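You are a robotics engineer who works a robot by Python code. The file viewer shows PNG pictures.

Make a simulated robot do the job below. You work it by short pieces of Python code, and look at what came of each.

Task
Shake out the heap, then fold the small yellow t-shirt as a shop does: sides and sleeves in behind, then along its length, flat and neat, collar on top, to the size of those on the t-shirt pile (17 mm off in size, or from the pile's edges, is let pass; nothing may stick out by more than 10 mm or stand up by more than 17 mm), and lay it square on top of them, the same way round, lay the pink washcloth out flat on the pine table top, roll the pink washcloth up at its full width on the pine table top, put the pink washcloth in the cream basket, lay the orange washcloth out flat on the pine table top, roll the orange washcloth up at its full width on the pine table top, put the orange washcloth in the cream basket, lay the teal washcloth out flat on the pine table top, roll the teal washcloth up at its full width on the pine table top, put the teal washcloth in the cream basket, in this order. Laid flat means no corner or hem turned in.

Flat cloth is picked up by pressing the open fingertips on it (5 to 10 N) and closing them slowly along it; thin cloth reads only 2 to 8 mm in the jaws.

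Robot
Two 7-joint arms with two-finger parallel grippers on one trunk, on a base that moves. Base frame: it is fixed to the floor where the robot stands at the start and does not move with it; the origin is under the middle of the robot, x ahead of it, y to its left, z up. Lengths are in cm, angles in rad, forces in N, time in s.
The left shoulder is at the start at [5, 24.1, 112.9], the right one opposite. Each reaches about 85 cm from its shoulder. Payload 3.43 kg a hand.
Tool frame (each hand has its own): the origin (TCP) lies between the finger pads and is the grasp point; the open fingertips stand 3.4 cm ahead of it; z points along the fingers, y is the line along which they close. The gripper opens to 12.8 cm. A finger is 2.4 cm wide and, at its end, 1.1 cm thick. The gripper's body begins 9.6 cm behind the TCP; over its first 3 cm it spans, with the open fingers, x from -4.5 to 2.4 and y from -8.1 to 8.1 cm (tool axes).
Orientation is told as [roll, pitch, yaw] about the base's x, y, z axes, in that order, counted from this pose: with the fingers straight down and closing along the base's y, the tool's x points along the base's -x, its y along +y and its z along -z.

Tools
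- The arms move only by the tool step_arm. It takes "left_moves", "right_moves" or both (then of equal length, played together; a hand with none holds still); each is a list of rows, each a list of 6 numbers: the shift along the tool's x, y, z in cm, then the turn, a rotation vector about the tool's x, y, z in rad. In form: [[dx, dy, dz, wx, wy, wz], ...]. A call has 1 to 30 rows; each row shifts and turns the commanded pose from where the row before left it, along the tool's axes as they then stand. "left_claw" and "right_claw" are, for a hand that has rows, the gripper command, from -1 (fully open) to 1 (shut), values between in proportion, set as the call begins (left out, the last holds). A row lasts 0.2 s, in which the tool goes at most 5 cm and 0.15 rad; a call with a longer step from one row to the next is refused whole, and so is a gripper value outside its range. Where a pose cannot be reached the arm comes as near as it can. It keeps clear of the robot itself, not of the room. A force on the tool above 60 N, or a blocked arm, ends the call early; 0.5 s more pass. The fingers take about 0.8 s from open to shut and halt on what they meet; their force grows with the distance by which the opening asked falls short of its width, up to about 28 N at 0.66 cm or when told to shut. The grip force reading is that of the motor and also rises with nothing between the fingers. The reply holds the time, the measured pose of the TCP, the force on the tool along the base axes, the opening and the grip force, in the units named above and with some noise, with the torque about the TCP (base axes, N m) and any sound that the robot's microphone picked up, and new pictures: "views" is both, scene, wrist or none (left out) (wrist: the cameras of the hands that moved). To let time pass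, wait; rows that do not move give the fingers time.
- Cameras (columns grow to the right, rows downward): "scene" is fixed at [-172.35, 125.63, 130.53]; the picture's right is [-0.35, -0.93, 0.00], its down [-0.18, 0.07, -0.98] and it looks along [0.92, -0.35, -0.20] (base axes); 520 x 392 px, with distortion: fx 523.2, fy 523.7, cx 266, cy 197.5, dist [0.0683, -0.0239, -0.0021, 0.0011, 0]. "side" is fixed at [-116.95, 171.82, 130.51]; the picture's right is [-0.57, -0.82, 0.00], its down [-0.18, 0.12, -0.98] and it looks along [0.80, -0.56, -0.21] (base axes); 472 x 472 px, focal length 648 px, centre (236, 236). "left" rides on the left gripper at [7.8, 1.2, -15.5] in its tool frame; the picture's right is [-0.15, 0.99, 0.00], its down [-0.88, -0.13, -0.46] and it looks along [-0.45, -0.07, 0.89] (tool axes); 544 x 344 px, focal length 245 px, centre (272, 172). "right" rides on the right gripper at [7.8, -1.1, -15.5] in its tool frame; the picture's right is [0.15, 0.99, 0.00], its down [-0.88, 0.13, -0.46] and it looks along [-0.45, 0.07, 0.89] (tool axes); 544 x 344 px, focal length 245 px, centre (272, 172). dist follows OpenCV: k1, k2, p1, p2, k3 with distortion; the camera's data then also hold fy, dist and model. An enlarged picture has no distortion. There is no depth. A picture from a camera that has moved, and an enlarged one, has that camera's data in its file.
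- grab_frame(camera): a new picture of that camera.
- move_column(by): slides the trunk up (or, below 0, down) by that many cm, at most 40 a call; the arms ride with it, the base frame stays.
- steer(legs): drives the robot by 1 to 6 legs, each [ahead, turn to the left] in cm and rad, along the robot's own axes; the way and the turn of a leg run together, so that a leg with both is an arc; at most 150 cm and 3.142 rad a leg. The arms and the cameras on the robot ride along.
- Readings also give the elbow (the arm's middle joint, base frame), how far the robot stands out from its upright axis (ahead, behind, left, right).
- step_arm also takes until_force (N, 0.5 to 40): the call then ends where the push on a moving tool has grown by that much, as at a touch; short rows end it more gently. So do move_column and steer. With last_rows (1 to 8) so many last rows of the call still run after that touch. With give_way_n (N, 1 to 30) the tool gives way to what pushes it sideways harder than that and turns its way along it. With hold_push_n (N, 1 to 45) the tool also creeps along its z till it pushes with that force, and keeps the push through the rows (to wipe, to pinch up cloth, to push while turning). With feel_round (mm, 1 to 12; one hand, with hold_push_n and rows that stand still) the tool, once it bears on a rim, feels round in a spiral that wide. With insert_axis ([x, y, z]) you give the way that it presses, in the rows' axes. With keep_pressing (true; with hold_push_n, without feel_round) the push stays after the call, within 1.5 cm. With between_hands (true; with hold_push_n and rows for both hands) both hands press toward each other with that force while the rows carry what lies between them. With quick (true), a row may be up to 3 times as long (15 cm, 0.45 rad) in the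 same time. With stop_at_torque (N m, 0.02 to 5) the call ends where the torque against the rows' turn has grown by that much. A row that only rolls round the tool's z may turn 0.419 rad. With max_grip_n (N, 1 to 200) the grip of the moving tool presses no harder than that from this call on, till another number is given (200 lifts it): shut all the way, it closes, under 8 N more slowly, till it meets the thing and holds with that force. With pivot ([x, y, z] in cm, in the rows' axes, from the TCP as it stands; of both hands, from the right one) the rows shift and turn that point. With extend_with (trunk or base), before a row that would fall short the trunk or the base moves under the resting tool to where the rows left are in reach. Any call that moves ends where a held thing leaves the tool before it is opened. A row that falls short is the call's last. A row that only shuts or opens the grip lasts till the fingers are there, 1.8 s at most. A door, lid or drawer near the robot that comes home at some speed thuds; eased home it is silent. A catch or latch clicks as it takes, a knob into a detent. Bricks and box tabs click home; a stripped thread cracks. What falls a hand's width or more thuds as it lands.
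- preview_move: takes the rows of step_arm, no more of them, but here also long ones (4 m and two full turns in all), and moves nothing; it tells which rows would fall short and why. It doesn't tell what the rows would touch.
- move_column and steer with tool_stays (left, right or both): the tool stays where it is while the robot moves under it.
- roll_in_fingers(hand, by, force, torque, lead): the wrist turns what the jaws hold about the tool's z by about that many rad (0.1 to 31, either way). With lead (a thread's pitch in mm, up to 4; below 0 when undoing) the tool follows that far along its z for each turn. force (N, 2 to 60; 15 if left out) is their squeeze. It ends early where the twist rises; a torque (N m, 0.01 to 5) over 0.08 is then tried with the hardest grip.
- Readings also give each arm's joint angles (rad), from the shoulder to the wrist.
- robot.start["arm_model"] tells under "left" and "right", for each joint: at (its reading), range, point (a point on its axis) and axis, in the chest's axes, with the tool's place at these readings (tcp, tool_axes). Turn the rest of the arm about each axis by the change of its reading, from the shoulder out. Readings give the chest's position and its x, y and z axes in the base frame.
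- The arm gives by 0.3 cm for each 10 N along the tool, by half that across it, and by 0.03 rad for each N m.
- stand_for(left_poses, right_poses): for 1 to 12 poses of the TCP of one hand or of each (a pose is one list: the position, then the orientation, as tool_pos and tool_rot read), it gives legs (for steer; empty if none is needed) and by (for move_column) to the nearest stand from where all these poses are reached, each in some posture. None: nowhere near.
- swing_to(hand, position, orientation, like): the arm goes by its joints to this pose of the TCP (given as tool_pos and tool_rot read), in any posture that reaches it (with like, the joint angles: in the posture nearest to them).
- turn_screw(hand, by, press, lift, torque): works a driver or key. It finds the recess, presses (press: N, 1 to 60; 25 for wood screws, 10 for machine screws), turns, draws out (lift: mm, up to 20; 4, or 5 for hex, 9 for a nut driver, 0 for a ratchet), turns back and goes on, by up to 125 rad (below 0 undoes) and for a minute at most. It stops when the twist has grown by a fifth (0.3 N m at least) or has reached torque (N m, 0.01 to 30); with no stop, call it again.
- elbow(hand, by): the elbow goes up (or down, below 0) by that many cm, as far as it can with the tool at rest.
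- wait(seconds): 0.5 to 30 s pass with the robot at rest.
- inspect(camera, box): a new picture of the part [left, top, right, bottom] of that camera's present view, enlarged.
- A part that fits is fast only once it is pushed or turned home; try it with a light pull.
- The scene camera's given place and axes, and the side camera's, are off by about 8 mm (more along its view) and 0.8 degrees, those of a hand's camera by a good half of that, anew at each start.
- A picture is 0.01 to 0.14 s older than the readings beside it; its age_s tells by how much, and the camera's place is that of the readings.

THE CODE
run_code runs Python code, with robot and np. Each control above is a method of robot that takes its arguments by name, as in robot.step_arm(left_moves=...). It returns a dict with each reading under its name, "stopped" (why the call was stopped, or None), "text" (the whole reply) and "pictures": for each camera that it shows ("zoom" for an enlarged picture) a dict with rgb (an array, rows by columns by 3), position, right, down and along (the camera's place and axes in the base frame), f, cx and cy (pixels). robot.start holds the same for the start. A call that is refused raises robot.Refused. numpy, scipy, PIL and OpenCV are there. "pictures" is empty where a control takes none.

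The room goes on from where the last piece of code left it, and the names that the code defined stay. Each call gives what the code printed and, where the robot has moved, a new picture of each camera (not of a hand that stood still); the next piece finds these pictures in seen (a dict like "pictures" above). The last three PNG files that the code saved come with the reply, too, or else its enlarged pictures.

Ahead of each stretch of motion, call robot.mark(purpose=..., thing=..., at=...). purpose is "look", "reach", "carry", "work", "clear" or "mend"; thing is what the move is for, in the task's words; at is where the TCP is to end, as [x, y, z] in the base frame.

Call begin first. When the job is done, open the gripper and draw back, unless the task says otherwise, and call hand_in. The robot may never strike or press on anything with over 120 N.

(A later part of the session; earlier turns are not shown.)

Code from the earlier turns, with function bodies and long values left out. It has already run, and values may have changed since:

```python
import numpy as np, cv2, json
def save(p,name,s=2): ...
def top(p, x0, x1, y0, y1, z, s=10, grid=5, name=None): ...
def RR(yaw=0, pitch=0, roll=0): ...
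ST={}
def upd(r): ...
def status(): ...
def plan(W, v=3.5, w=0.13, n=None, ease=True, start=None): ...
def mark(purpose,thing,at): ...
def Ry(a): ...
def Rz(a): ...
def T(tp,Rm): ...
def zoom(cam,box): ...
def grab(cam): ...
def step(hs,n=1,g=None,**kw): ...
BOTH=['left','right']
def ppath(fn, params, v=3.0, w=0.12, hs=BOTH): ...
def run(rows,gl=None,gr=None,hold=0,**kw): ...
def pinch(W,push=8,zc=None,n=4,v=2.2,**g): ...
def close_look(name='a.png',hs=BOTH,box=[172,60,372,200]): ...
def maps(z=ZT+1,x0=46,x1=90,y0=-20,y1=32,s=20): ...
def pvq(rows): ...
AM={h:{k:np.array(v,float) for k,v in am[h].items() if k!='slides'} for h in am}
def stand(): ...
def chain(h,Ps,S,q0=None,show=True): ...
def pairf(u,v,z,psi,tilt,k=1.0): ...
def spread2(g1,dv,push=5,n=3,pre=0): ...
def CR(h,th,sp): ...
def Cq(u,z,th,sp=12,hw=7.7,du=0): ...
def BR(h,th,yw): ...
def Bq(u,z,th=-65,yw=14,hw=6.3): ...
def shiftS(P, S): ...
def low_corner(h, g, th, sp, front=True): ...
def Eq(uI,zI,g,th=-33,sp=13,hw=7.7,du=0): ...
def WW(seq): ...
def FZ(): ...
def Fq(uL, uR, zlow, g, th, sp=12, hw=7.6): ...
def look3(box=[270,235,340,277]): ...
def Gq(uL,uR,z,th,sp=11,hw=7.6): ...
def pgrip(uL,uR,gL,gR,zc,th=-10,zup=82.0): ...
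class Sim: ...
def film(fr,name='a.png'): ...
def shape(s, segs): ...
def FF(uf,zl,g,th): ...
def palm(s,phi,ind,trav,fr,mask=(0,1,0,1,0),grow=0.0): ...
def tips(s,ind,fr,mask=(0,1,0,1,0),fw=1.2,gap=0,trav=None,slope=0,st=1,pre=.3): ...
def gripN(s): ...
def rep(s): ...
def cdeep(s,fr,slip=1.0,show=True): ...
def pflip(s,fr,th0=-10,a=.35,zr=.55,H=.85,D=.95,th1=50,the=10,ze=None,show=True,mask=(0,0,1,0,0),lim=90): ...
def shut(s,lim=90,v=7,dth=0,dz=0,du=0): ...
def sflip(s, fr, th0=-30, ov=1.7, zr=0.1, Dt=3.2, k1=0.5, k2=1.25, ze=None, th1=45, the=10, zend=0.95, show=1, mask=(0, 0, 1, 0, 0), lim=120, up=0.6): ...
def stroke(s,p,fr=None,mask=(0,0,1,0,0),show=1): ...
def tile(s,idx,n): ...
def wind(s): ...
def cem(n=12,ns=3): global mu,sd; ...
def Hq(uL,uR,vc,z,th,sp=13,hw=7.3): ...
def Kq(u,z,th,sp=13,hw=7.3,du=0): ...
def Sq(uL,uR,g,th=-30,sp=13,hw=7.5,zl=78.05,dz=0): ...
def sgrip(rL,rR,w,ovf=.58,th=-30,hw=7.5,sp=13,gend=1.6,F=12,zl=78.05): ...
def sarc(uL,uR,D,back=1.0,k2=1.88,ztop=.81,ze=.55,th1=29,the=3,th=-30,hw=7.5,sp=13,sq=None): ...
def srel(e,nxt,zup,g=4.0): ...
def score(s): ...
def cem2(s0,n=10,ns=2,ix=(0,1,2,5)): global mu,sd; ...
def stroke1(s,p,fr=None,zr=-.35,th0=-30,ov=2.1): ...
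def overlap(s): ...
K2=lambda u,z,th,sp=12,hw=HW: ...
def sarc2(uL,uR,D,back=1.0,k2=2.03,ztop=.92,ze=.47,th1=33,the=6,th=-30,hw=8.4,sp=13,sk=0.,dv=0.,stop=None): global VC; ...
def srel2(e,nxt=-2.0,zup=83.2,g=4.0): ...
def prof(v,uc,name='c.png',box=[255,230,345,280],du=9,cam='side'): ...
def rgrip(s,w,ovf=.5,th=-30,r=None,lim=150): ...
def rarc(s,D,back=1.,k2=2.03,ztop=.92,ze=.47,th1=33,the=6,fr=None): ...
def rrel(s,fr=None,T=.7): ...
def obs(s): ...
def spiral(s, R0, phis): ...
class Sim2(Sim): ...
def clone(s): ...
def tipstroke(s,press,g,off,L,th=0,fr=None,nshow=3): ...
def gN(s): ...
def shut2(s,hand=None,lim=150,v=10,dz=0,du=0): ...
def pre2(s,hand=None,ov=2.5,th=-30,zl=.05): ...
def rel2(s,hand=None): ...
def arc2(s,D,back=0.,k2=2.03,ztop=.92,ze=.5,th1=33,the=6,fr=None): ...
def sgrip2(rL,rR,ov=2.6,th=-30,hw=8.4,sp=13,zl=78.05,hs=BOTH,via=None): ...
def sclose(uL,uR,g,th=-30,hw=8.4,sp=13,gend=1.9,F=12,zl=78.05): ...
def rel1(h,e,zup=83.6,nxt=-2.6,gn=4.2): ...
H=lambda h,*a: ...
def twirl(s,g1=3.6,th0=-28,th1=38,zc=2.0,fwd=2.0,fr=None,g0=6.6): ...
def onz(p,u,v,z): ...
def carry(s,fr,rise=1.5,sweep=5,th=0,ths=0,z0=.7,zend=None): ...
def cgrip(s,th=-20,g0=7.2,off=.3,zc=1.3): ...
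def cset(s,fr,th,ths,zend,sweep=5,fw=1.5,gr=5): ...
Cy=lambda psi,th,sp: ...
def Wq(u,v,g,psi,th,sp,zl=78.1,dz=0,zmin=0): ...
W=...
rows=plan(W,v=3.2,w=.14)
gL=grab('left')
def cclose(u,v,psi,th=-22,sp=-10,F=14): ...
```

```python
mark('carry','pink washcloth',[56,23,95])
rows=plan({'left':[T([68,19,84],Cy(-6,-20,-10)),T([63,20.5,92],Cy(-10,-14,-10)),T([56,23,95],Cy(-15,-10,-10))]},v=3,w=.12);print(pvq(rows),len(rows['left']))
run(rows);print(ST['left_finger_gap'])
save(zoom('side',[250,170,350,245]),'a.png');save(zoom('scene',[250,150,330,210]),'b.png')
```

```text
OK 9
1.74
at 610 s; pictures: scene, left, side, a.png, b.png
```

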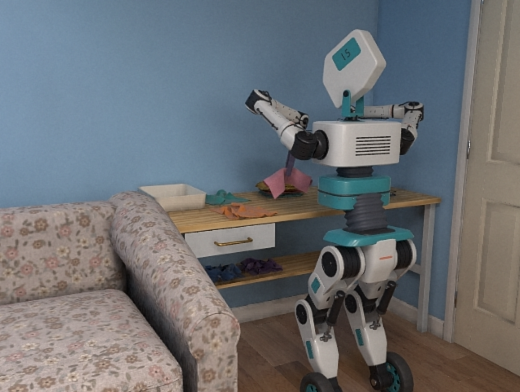

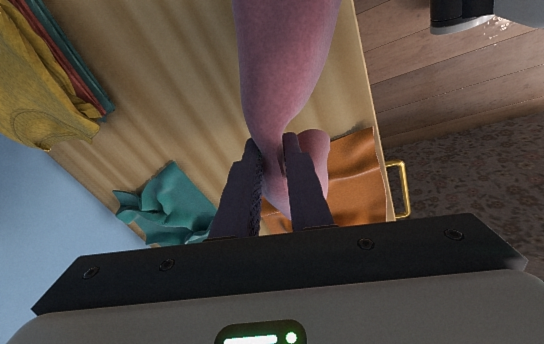

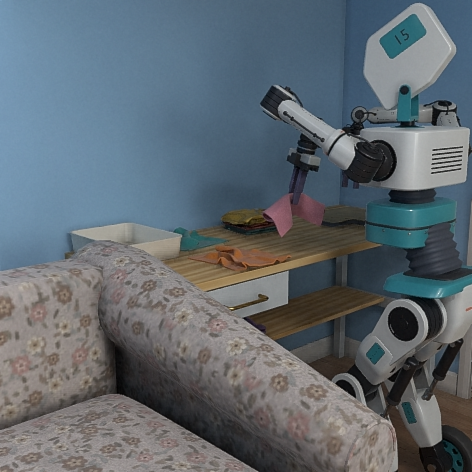

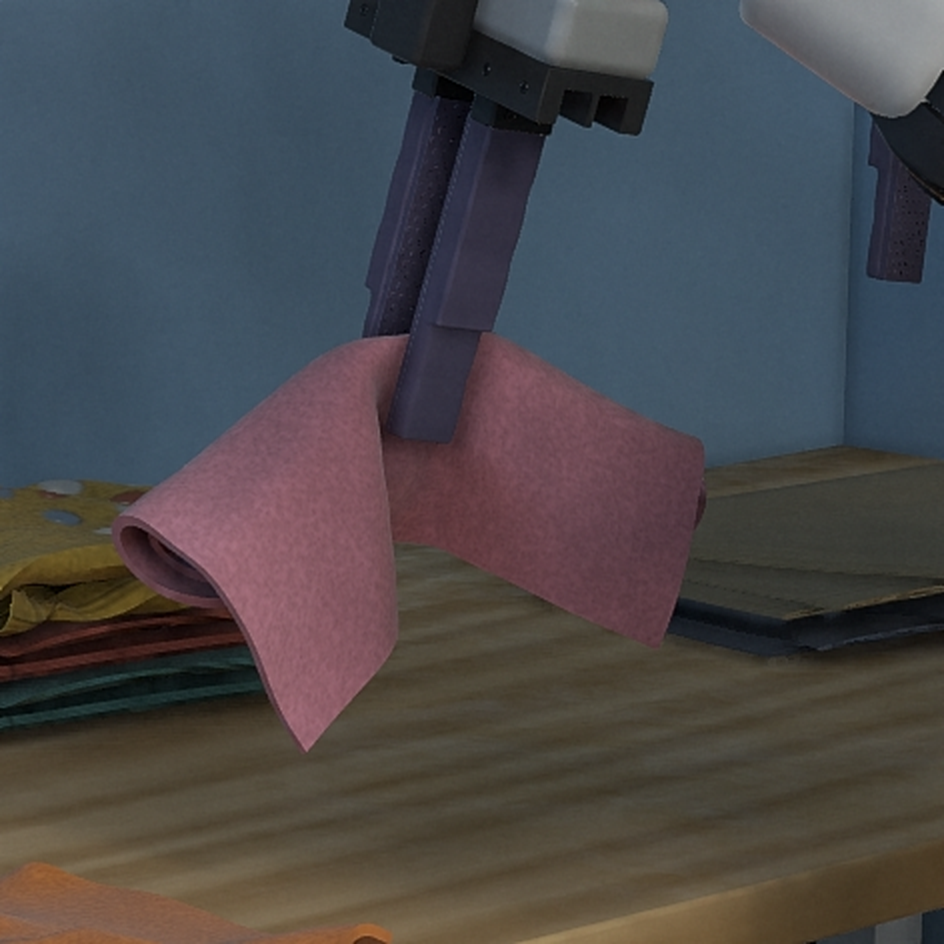

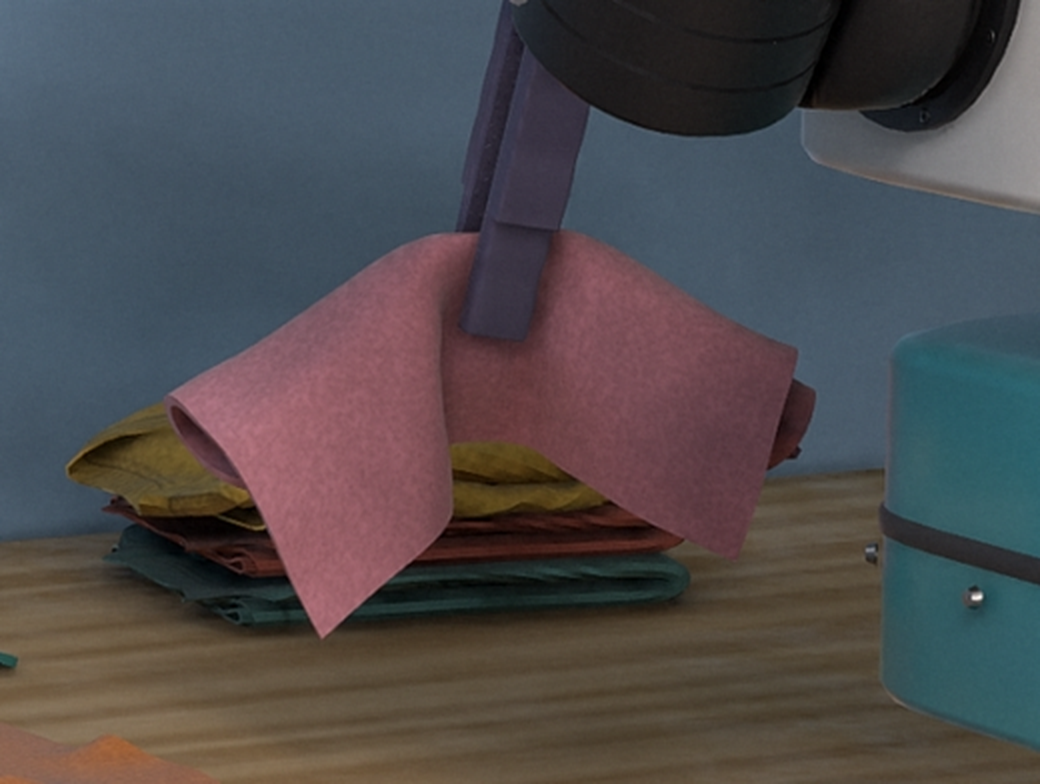

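```python
mark('carry','pink washcloth',[69.5,46.5,95])
r=upd(robot.steer(legs=[[3,1.35],[16,0],[11,-1.357]]));print(r['stopped'],np.round(stand(),1));status()
save(zoom('side',[130,150,300,290]),'a.png')
```

```text
None [ 22.5  40.2 112.8  -1.1]
left p [68.67 45.37 98.15] ypr [75.1 -9.6 -9.9] gap 1.47 gf 13.6 F [-0.4 -4.8  0.3] q [2.14, 0.269, -1.974, 1.733, -1.286, 1.347, -0.492] elb [ 54.  70. 128.]
right p [ 68.66  13.25 100.3 ] ypr [-91.3   8.   -0.1] gap 4.03 gf 0.0 F [ 1.  -0.5  0.8] q [2.183, 0.897, -2.061, 1.696, -1.096, 1.447, -0.876] elb [ 44.  -7. 124.]
t 618.8 stopped None chest [ 22.53  40.18 112.83]
at 619 s; pictures: scene, right, left, side, a.png
```

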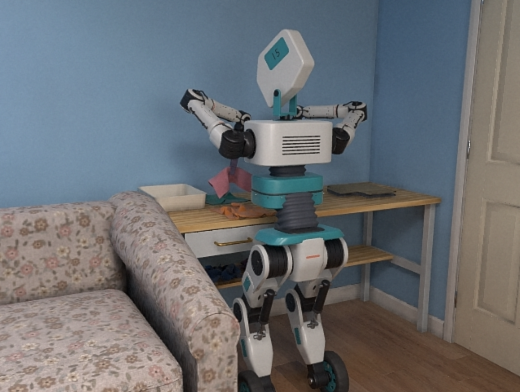

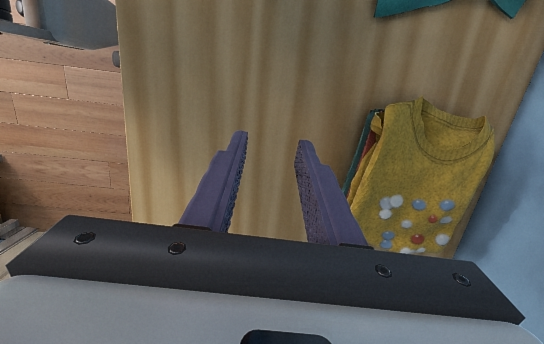

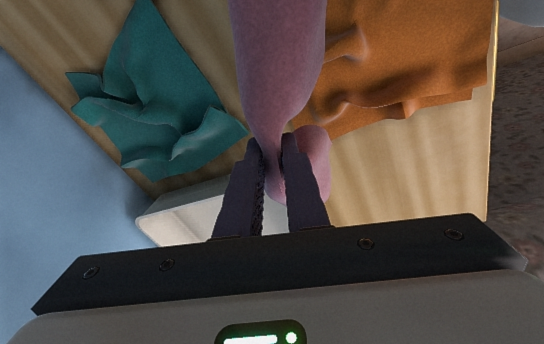

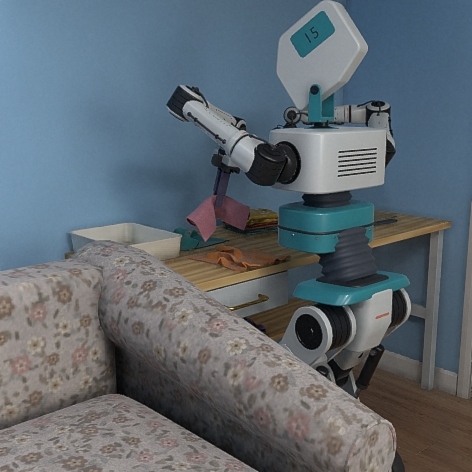

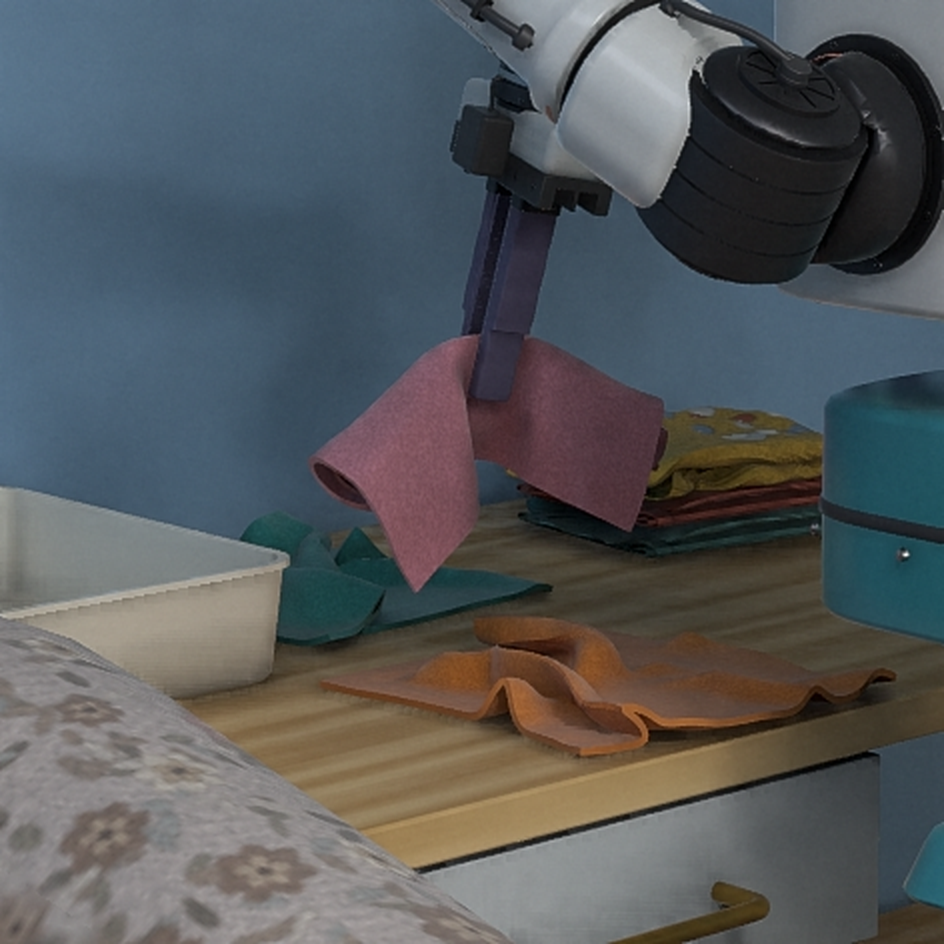

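```python
gOr1=grab('left')
mark('carry','pink washcloth',[87.5,67,97])
rows=plan({'left':[T([78,56,97.5],Cy(-50,-3,-10)),T([87.3,66.5,97],Cy(-90,6,-10))]},v=3.2,w=.12);print(pvq(rows),len(rows['left']))
run(rows);status()
gB=grab('left');top(gB,64,110,50,90,85.6,s=20,grid=2,name='b.png');top(gB,64,110,50,90,78.4,s=20,grid=2,name='c.png');save(zoom('side',[55,160,205,285]),'a.png')
```

```text
OK 13
left p [ 86.63  66.17 100.32] ypr [ -1.  -10.    6.2] gap 1.43 gf 12.0 F [-0.3 -5.8  2.1] q [1.93, 0.471, -1.937, 0.993, -1.374, 1.482, -2.656] elb [ 55.  76. 122.]
right p [ 68.63  13.21 100.32] ypr [-91.3   8.   -0.1] gap 4.03 gf 0.1 F [-0.8 -0.4  1.5] q [2.183, 0.897, -2.061, 1.696, -1.096, 1.447, -0.876] elb [ 44.  -7. 124.]
t 623.5 stopped None chest [ 22.52  40.17 112.86]
at 625 s; pictures: scene, left, side, b.png, c.png, a.png
```

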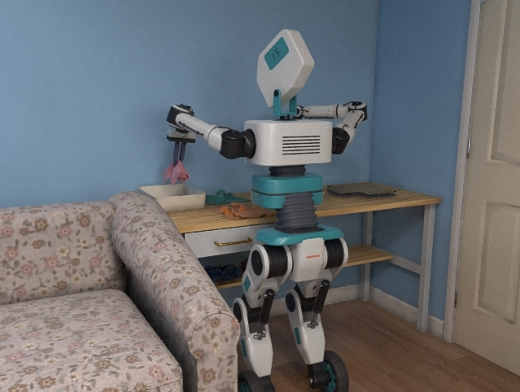

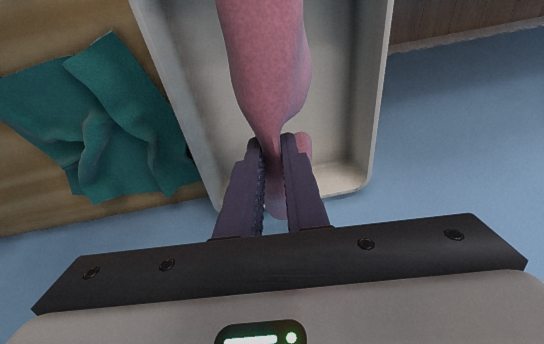

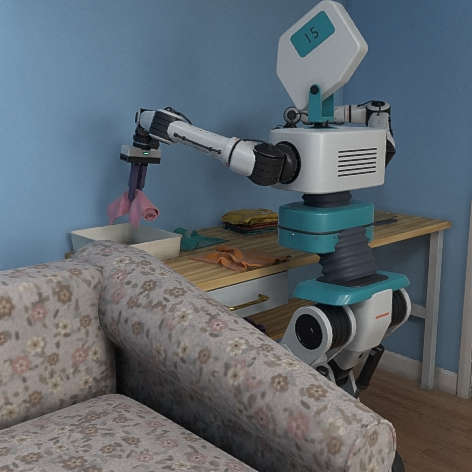

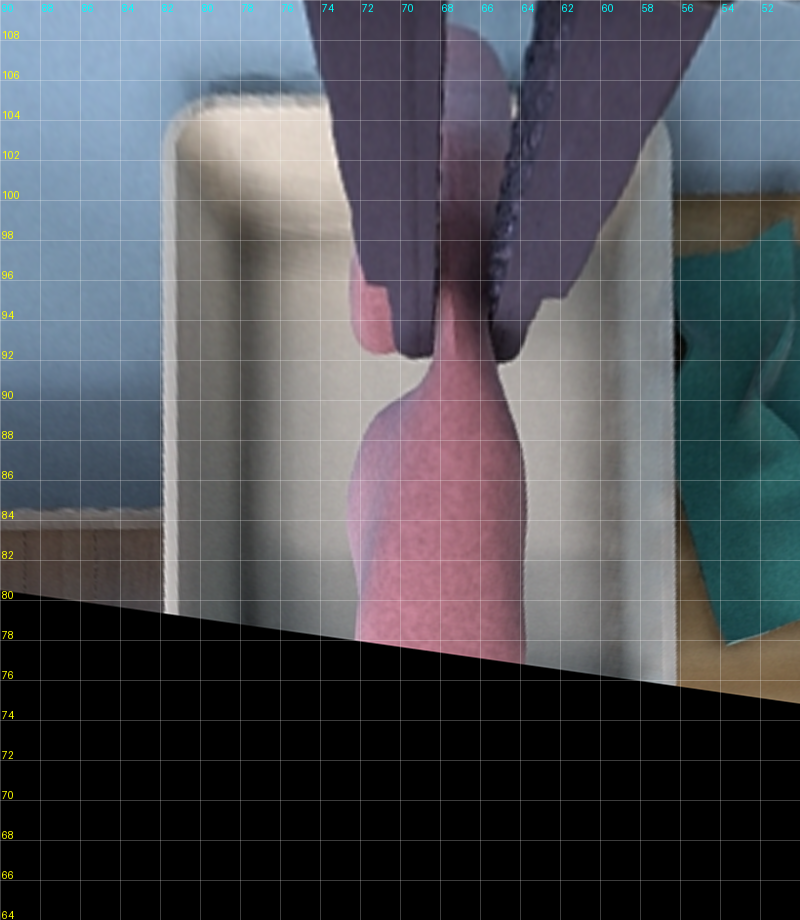

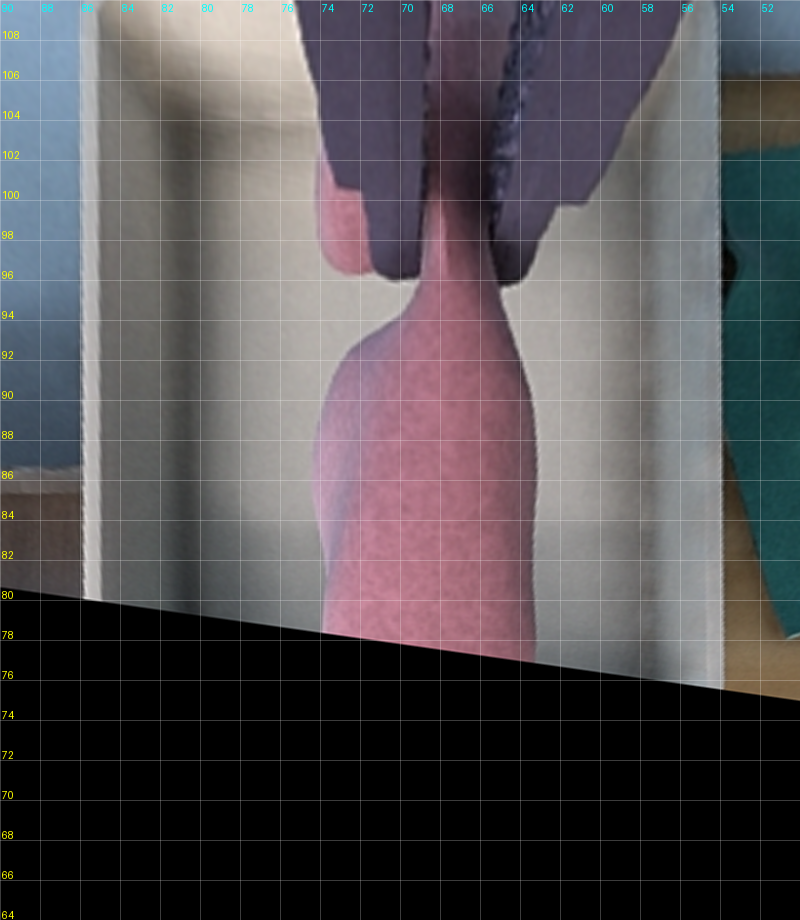

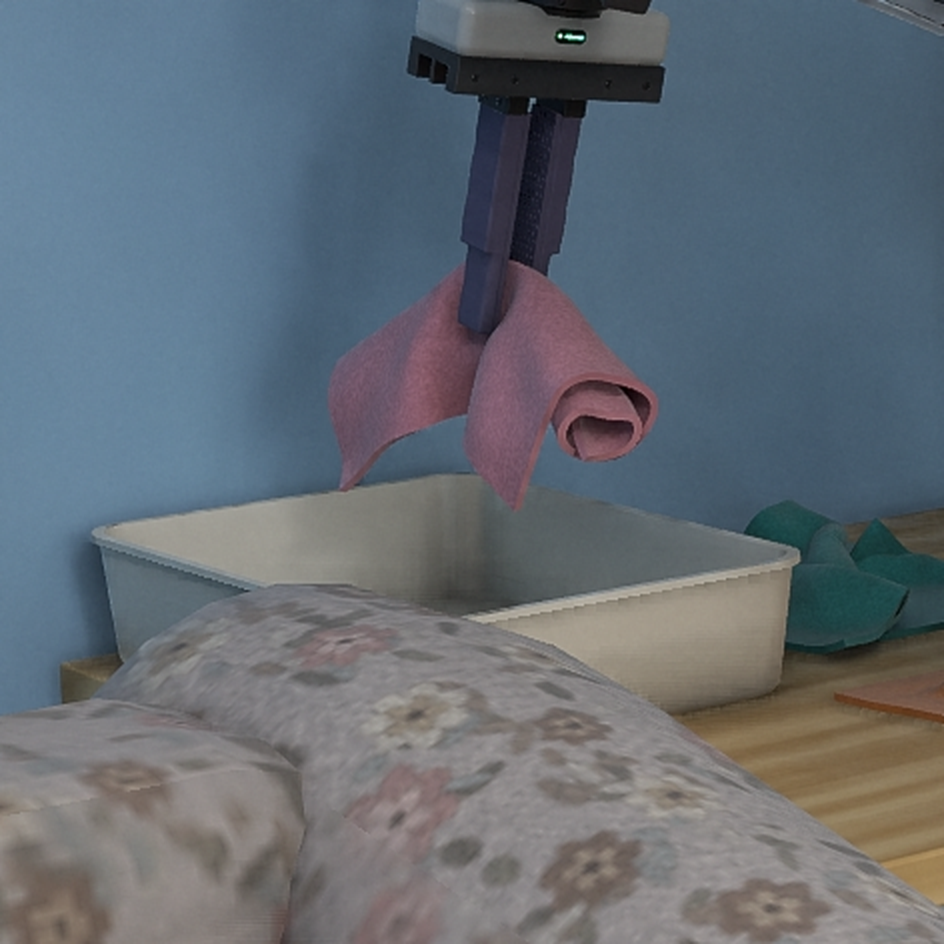

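```python
mark('carry','pink washcloth',[88.5,76,80.6])
Bk=lambda v,z,th,u=88.5:{'left':T([u,v,z],Cy(-90,th,-10))}
rows=ppath(Bk,[(66.5,97,6,87.3),(65,90,8,88.4),(69,86.5,10,88.5),(74.5,83.8,12,88.5),(77.3,82.3,12,88.5)],v=2.0,w=.1,hs=['left']);print(pvq(rows),len(rows['left']))
run(rows);print(FZ(),ST['left_ft_force'])
save(zoom('left',[120,0,420,230]),'b.png');save(zoom('side',[55,190,205,285]),'a.png')
```

```text
OK 13
[3.9, 1.6] [1.1, -4.7, 3.9]
at 628 s; pictures: scene, left, side, b.png, a.png
```

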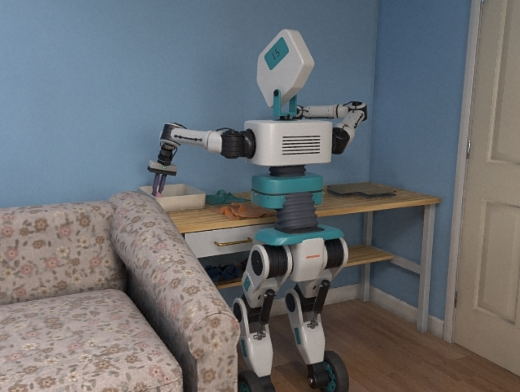

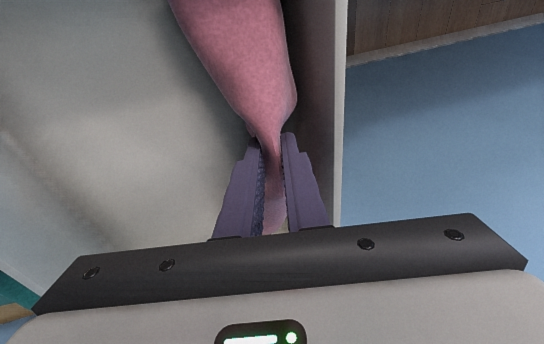

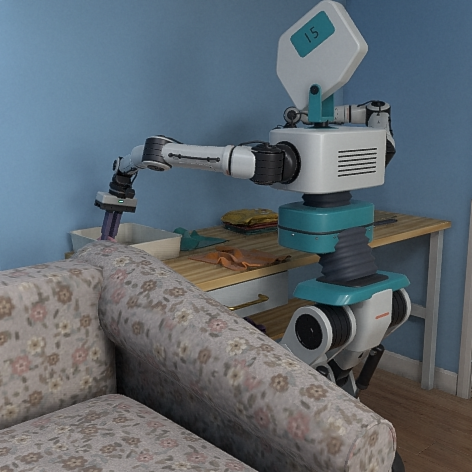

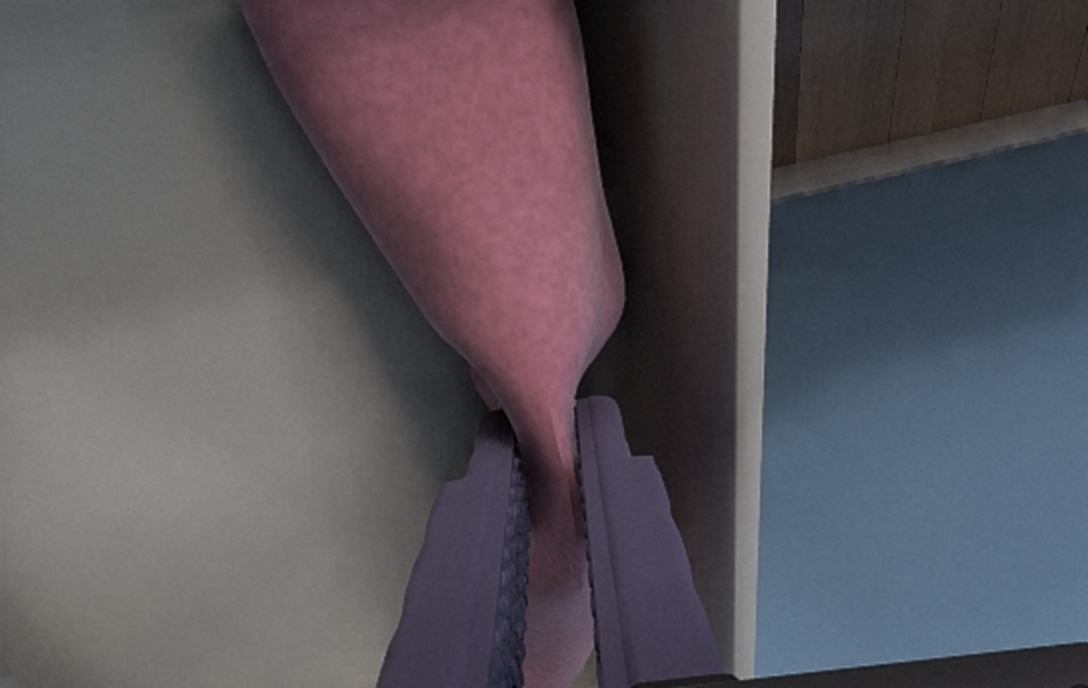

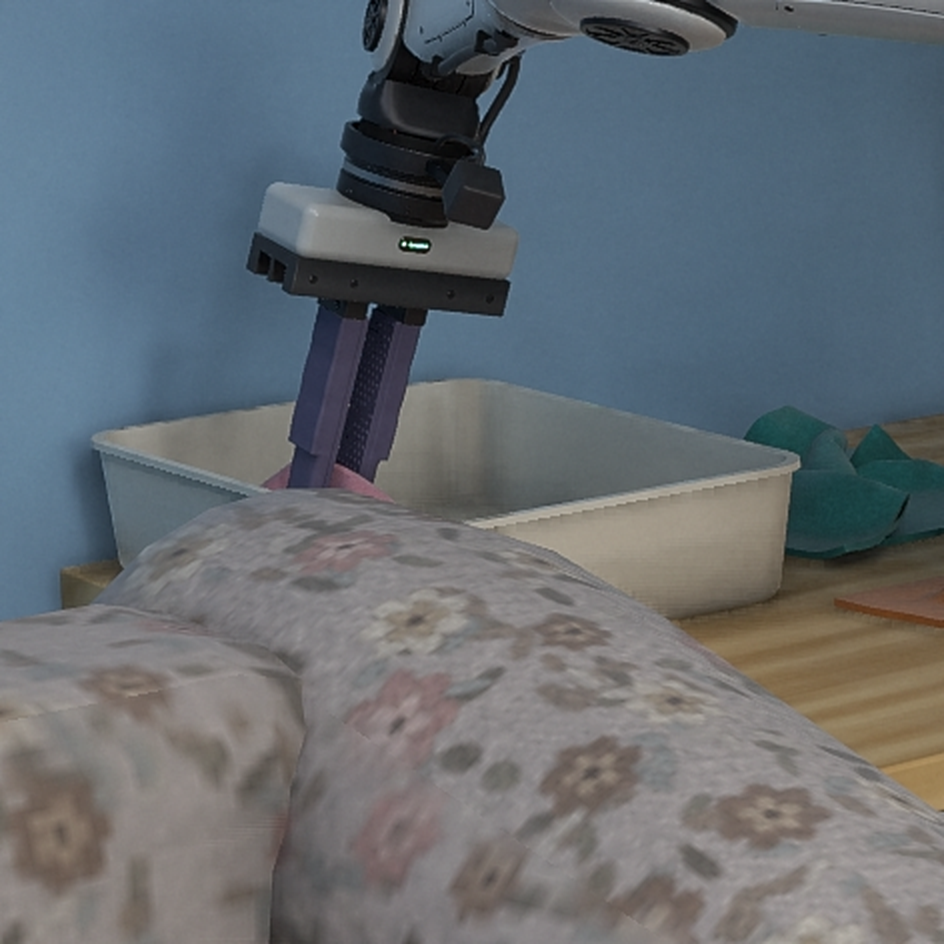

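```python
rows=ppath(Bk,[(77.3,82.3,12,88.5),(77.0,81.0,12,88.5),(76.3,80.1,12,88.5)],v=1.0,w=.1,hs=['left']);run(rows);print(ST['left_ft_force'])
mark('clear','pink washcloth',[84,70,96])
run(plan({'left':[Bk(76.1,80.5,10)['left']]},n=3,ease=False),gl=5.2,max_grip_n=200);print(ST['left_ft_force'],ST['left_finger_gap'])
rows=plan({'left':[Bk(75.4,85.5,7)['left'],T([85,71,95],Cy(-80,0,-4))]},v=2.8,w=.12);print(pvq(rows));run(rows)
gB2=grab('left');top(gB2,68,108,52,86,80.3,s=22,grid=2,name='b.png')
```

```text
[-0.1, -3.4, 7.4]
[0.8, -4.7, 3.4] 5.23
OK
at 632 s; pictures: scene, left, side, b.png
```

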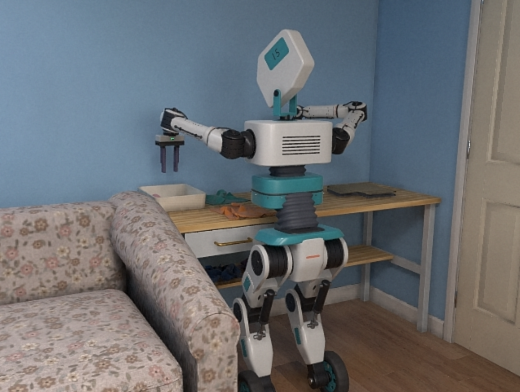

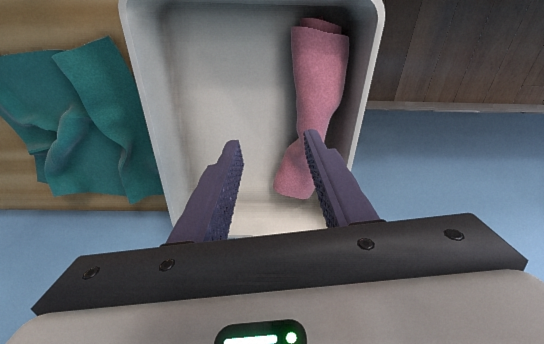

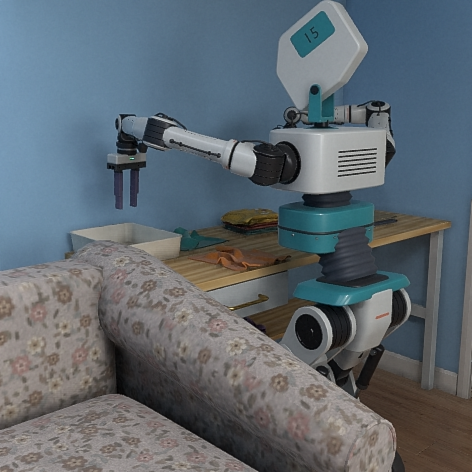

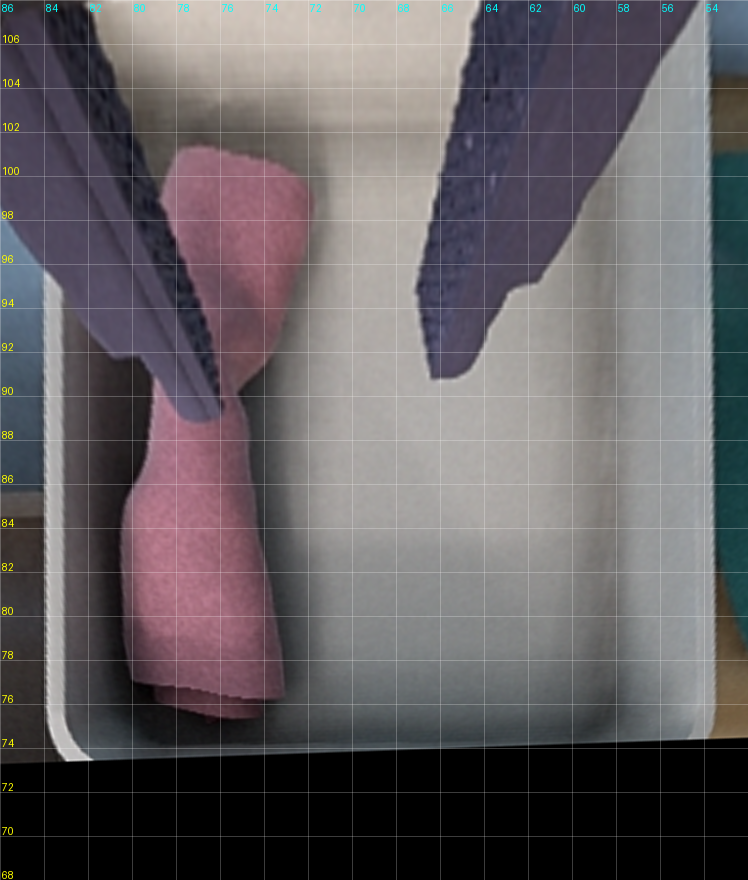

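```python
save(zoom('left',[230,0,400,215]),'a.png')
top(gOr1,42,110,22,66,78.4,s=15,grid=2,name='b.png')
top(gB2,72,110,24,60,78.6,s=22,grid=2,name='c.png')
```

```text
at 632 s; pictures: a.png, b.png, c.png
```

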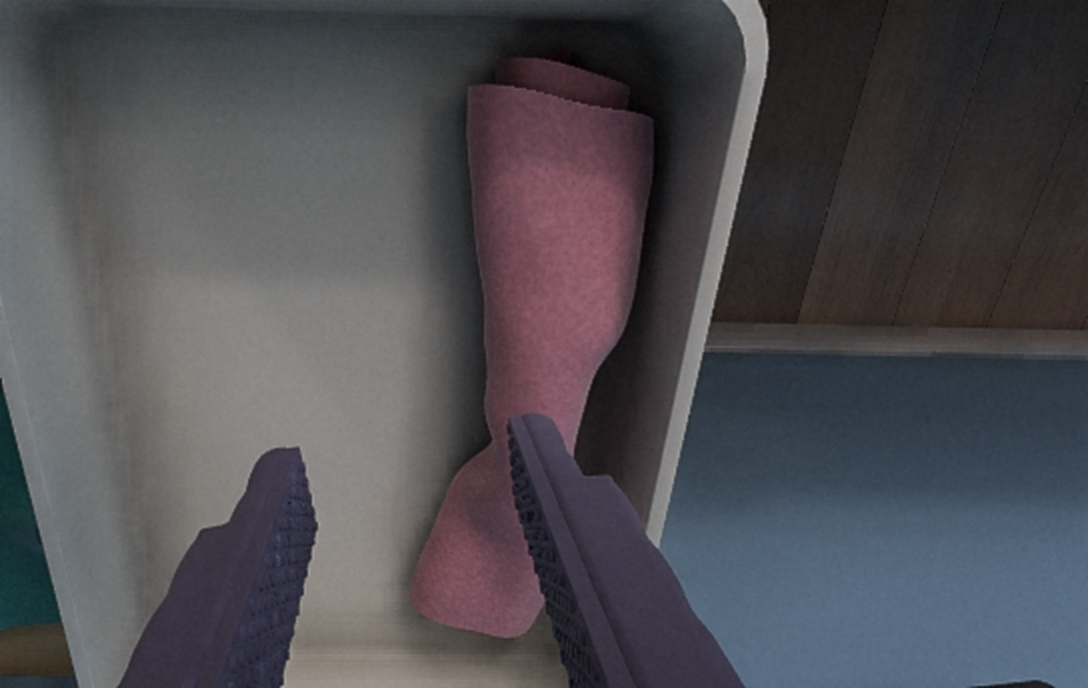

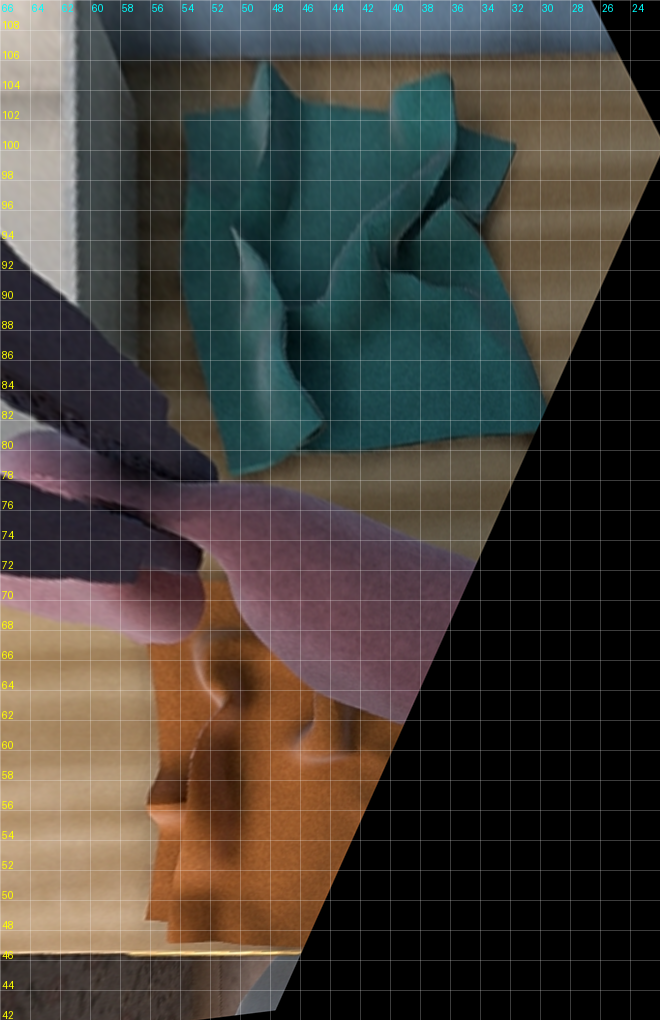

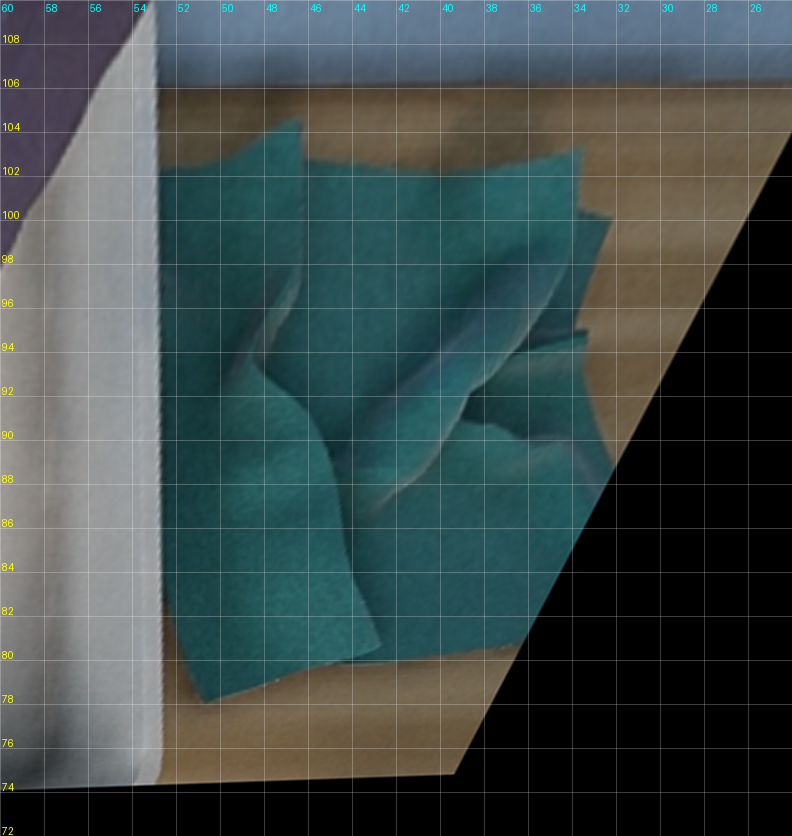

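```python
S=(8.5,40.3,112.9,0);VC=40.2
RL=Ry(-17)@RR(180);RRt=Ry(-2)@RR(0)
q=chain('left',[T([62,58,96],Ry(-10)@RR(90)),T([50,39,90],RL),T([50.3,37.5,78.8],RL)],S)
q=chain('right',[T([66,35,92],RRt),T([68.8,37.5,78.6],RRt)],S)
mark('reach','orange washcloth',[50,38.5,92])
r=upd(robot.steer(legs=[[-14,0.02]]));print(r['stopped'],np.round(stand(),1))
W={'left':[T([60,57,96],Ry(-8)@RR(95)),T([49.5,40,90],RL)],'right':[T([62,24,95],Ry(-2)@RR(-45)),T([68,36,89],RRt)]}
rows=plan(W,v=3.5,w=.145);print(len(rows['left']),pvq(rows))
if pvq(rows)=='OK':
    run(rows,gl=4,gr=4,max_grip_n=200);status();g=maps(78.3,42,80,26,62,s=22)
```

```text
l OK  [ 2.08  0.59 -1.98  1.6  -1.3   1.35 -0.65] elb [ 37.  80. 125.] wrist(chest) [49. 18. 10.]
l OK  [ 2.17  0.09 -2.04  1.92 -1.4   1.07  1.71] elb [ 40.  66. 130.] wrist(chest) [34. -1.  3.]
l OK  [ 1.98 -0.07 -2.22  1.83 -1.64  0.91  1.89] elb [ 42.  61. 124.] wrist(chest) [34. -3. -8.]
r OK  [ 1.84  0.13 -1.88  1.02 -1.23  1.47 -2.31] elb [ 44.  14. 121.] wrist(chest) [57. -5.  6.]
r OK  [ 1.57 -0.06 -1.94  0.68 -1.3   1.31 -2.43] elb [ 44.  20. 112.] wrist(chest) [59. -3. -7.]
None [  8.6  40.4 112.8   0. ]
22 OK
left p [48.54 39.89 93.33] ypr [179.7  17.1   0. ] gap 4.01 gf 0.1 F [-1.1 -1.5 -1.4] q [2.201, 0.112, -2.049, 1.958, -1.4, 1.051, 1.716] elb [ 39.  66. 130.]
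right p [67.84 36.   92.38] ypr [ 0.2 -1.7 -0.2] gap 4.03 gf 0.1 F [ 2.  -0.6  1.3] q [1.758, 0.045, -1.871, 0.852, -1.26, 1.461, -2.379] elb [ 44.  17. 118.]
t 639.1 stopped None chest [  8.56  40.35 112.84]
at 639 s; pictures: scene, right, left, side, a.png, b.png
```

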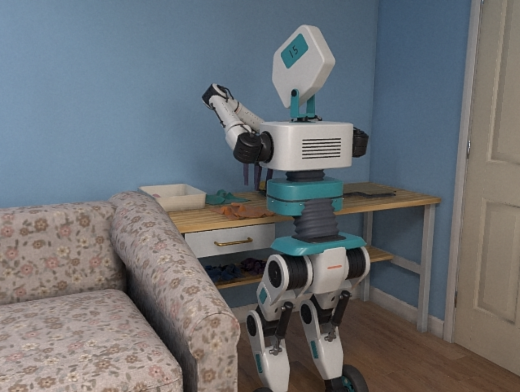

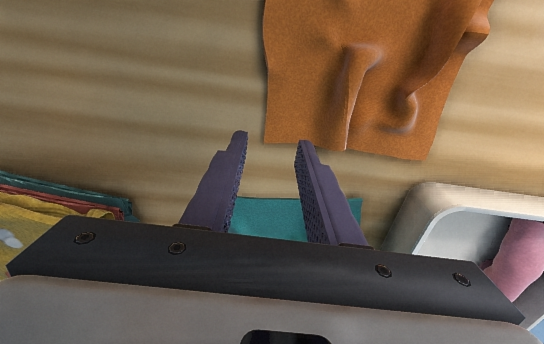

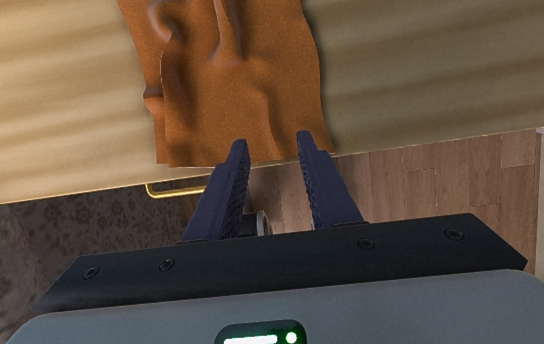

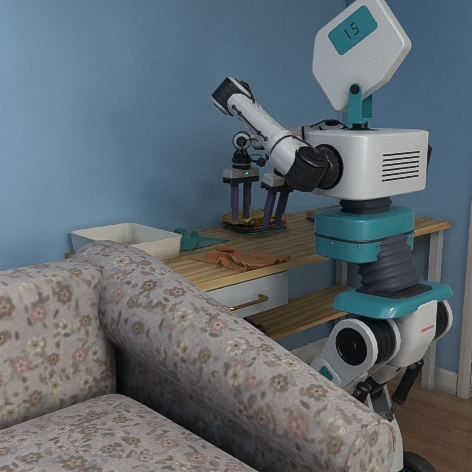

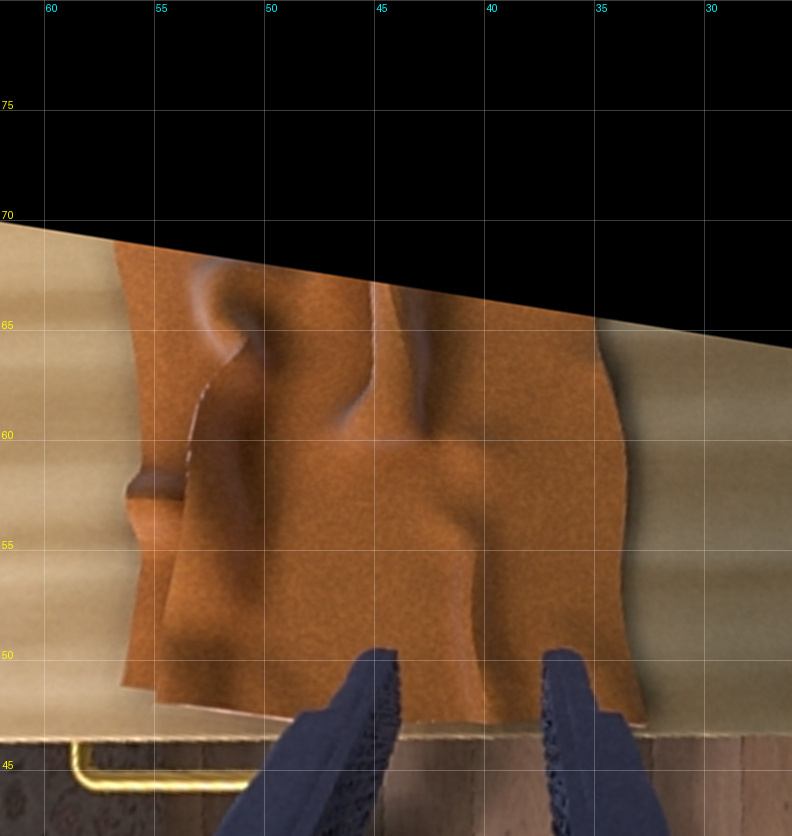

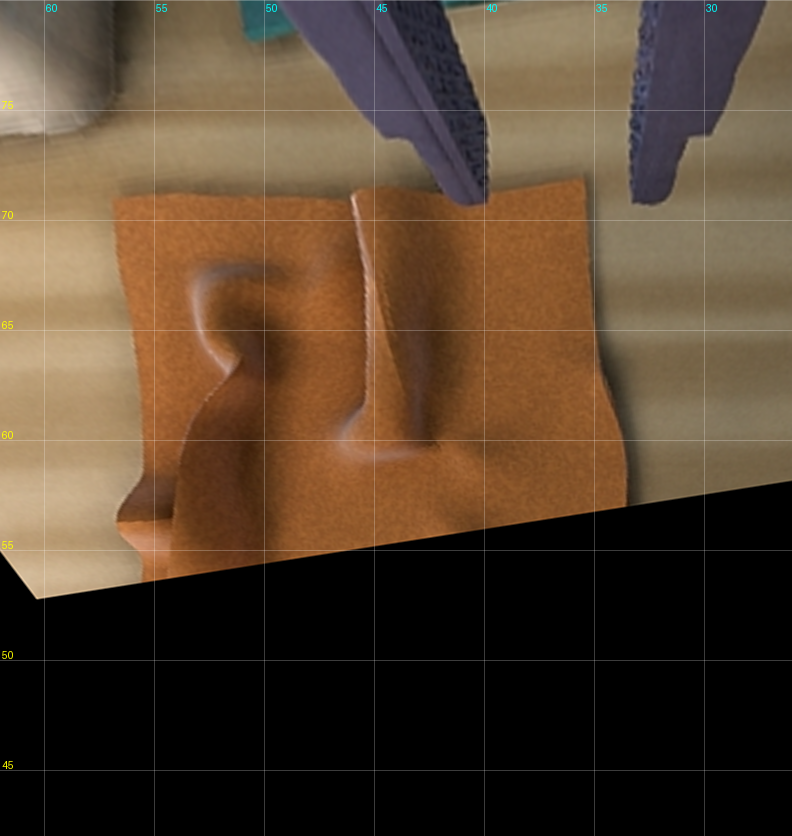

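```python
RL=Rz(5.6)@Ry(-16)@RR(180);RRt=Rz(5.6)@Ry(-1)@RR(0)
mark('reach','orange washcloth',[49.4,36.6,82])
W={'left':[T([50.2,36.9,82.5],RL),T([50.3,36.7,78.8],RL)],'right':[T([68.6,38.3,82.3],RRt),T([68.7,38.5,78.55],RRt)]}
print(pvq(plan(W,v=2.2)))
pinch(W,push=7,v=2.2);step(BOTH,1);status()
close_look('a.png');save(zoom('side',[180,225,300,285]),'b.png')
```

```text
OK
["left joints allow a turn about the tool's z of: [4.887, -1.047]", "right joints allow a turn about the tool's z of: [5.585, -0.349]"]
pressed {'left': (array([50.32, 36.73, 78.69]), 5.2), 'right': (array([68.77, 38.57, 78.36]), 6.2)}
closed {'left': (array([50.44, 36.7 , 78.69]), 6.2, 0.44), 'right': (array([68.76, 38.55, 78.28]), 7.0, 0.42)}
left p [49.5  36.59 81.95] ypr [-174.1   16.2   -0.1] gap 0.44 gf 27.7 F [ 0.9 -1.6  6.1] q [1.97, -0.122, -2.215, 1.763, -1.56, 0.932, 1.939] elb [ 42.  59. 124.]
right p [68.68 38.54 81.68] ypr [ 5.7 -1.4  0. ] gap 0.42 gf 27.9 F [ 1.9 -0.4  6.9] q [1.534, -0.106, -1.906, 0.599, -1.326, 1.337, -2.555] elb [ 44.  21. 111.]
t 644.6 stopped None chest [  8.47  40.35 112.88]
at 645 s; pictures: scene, right, left, side, a.png, b.png
```

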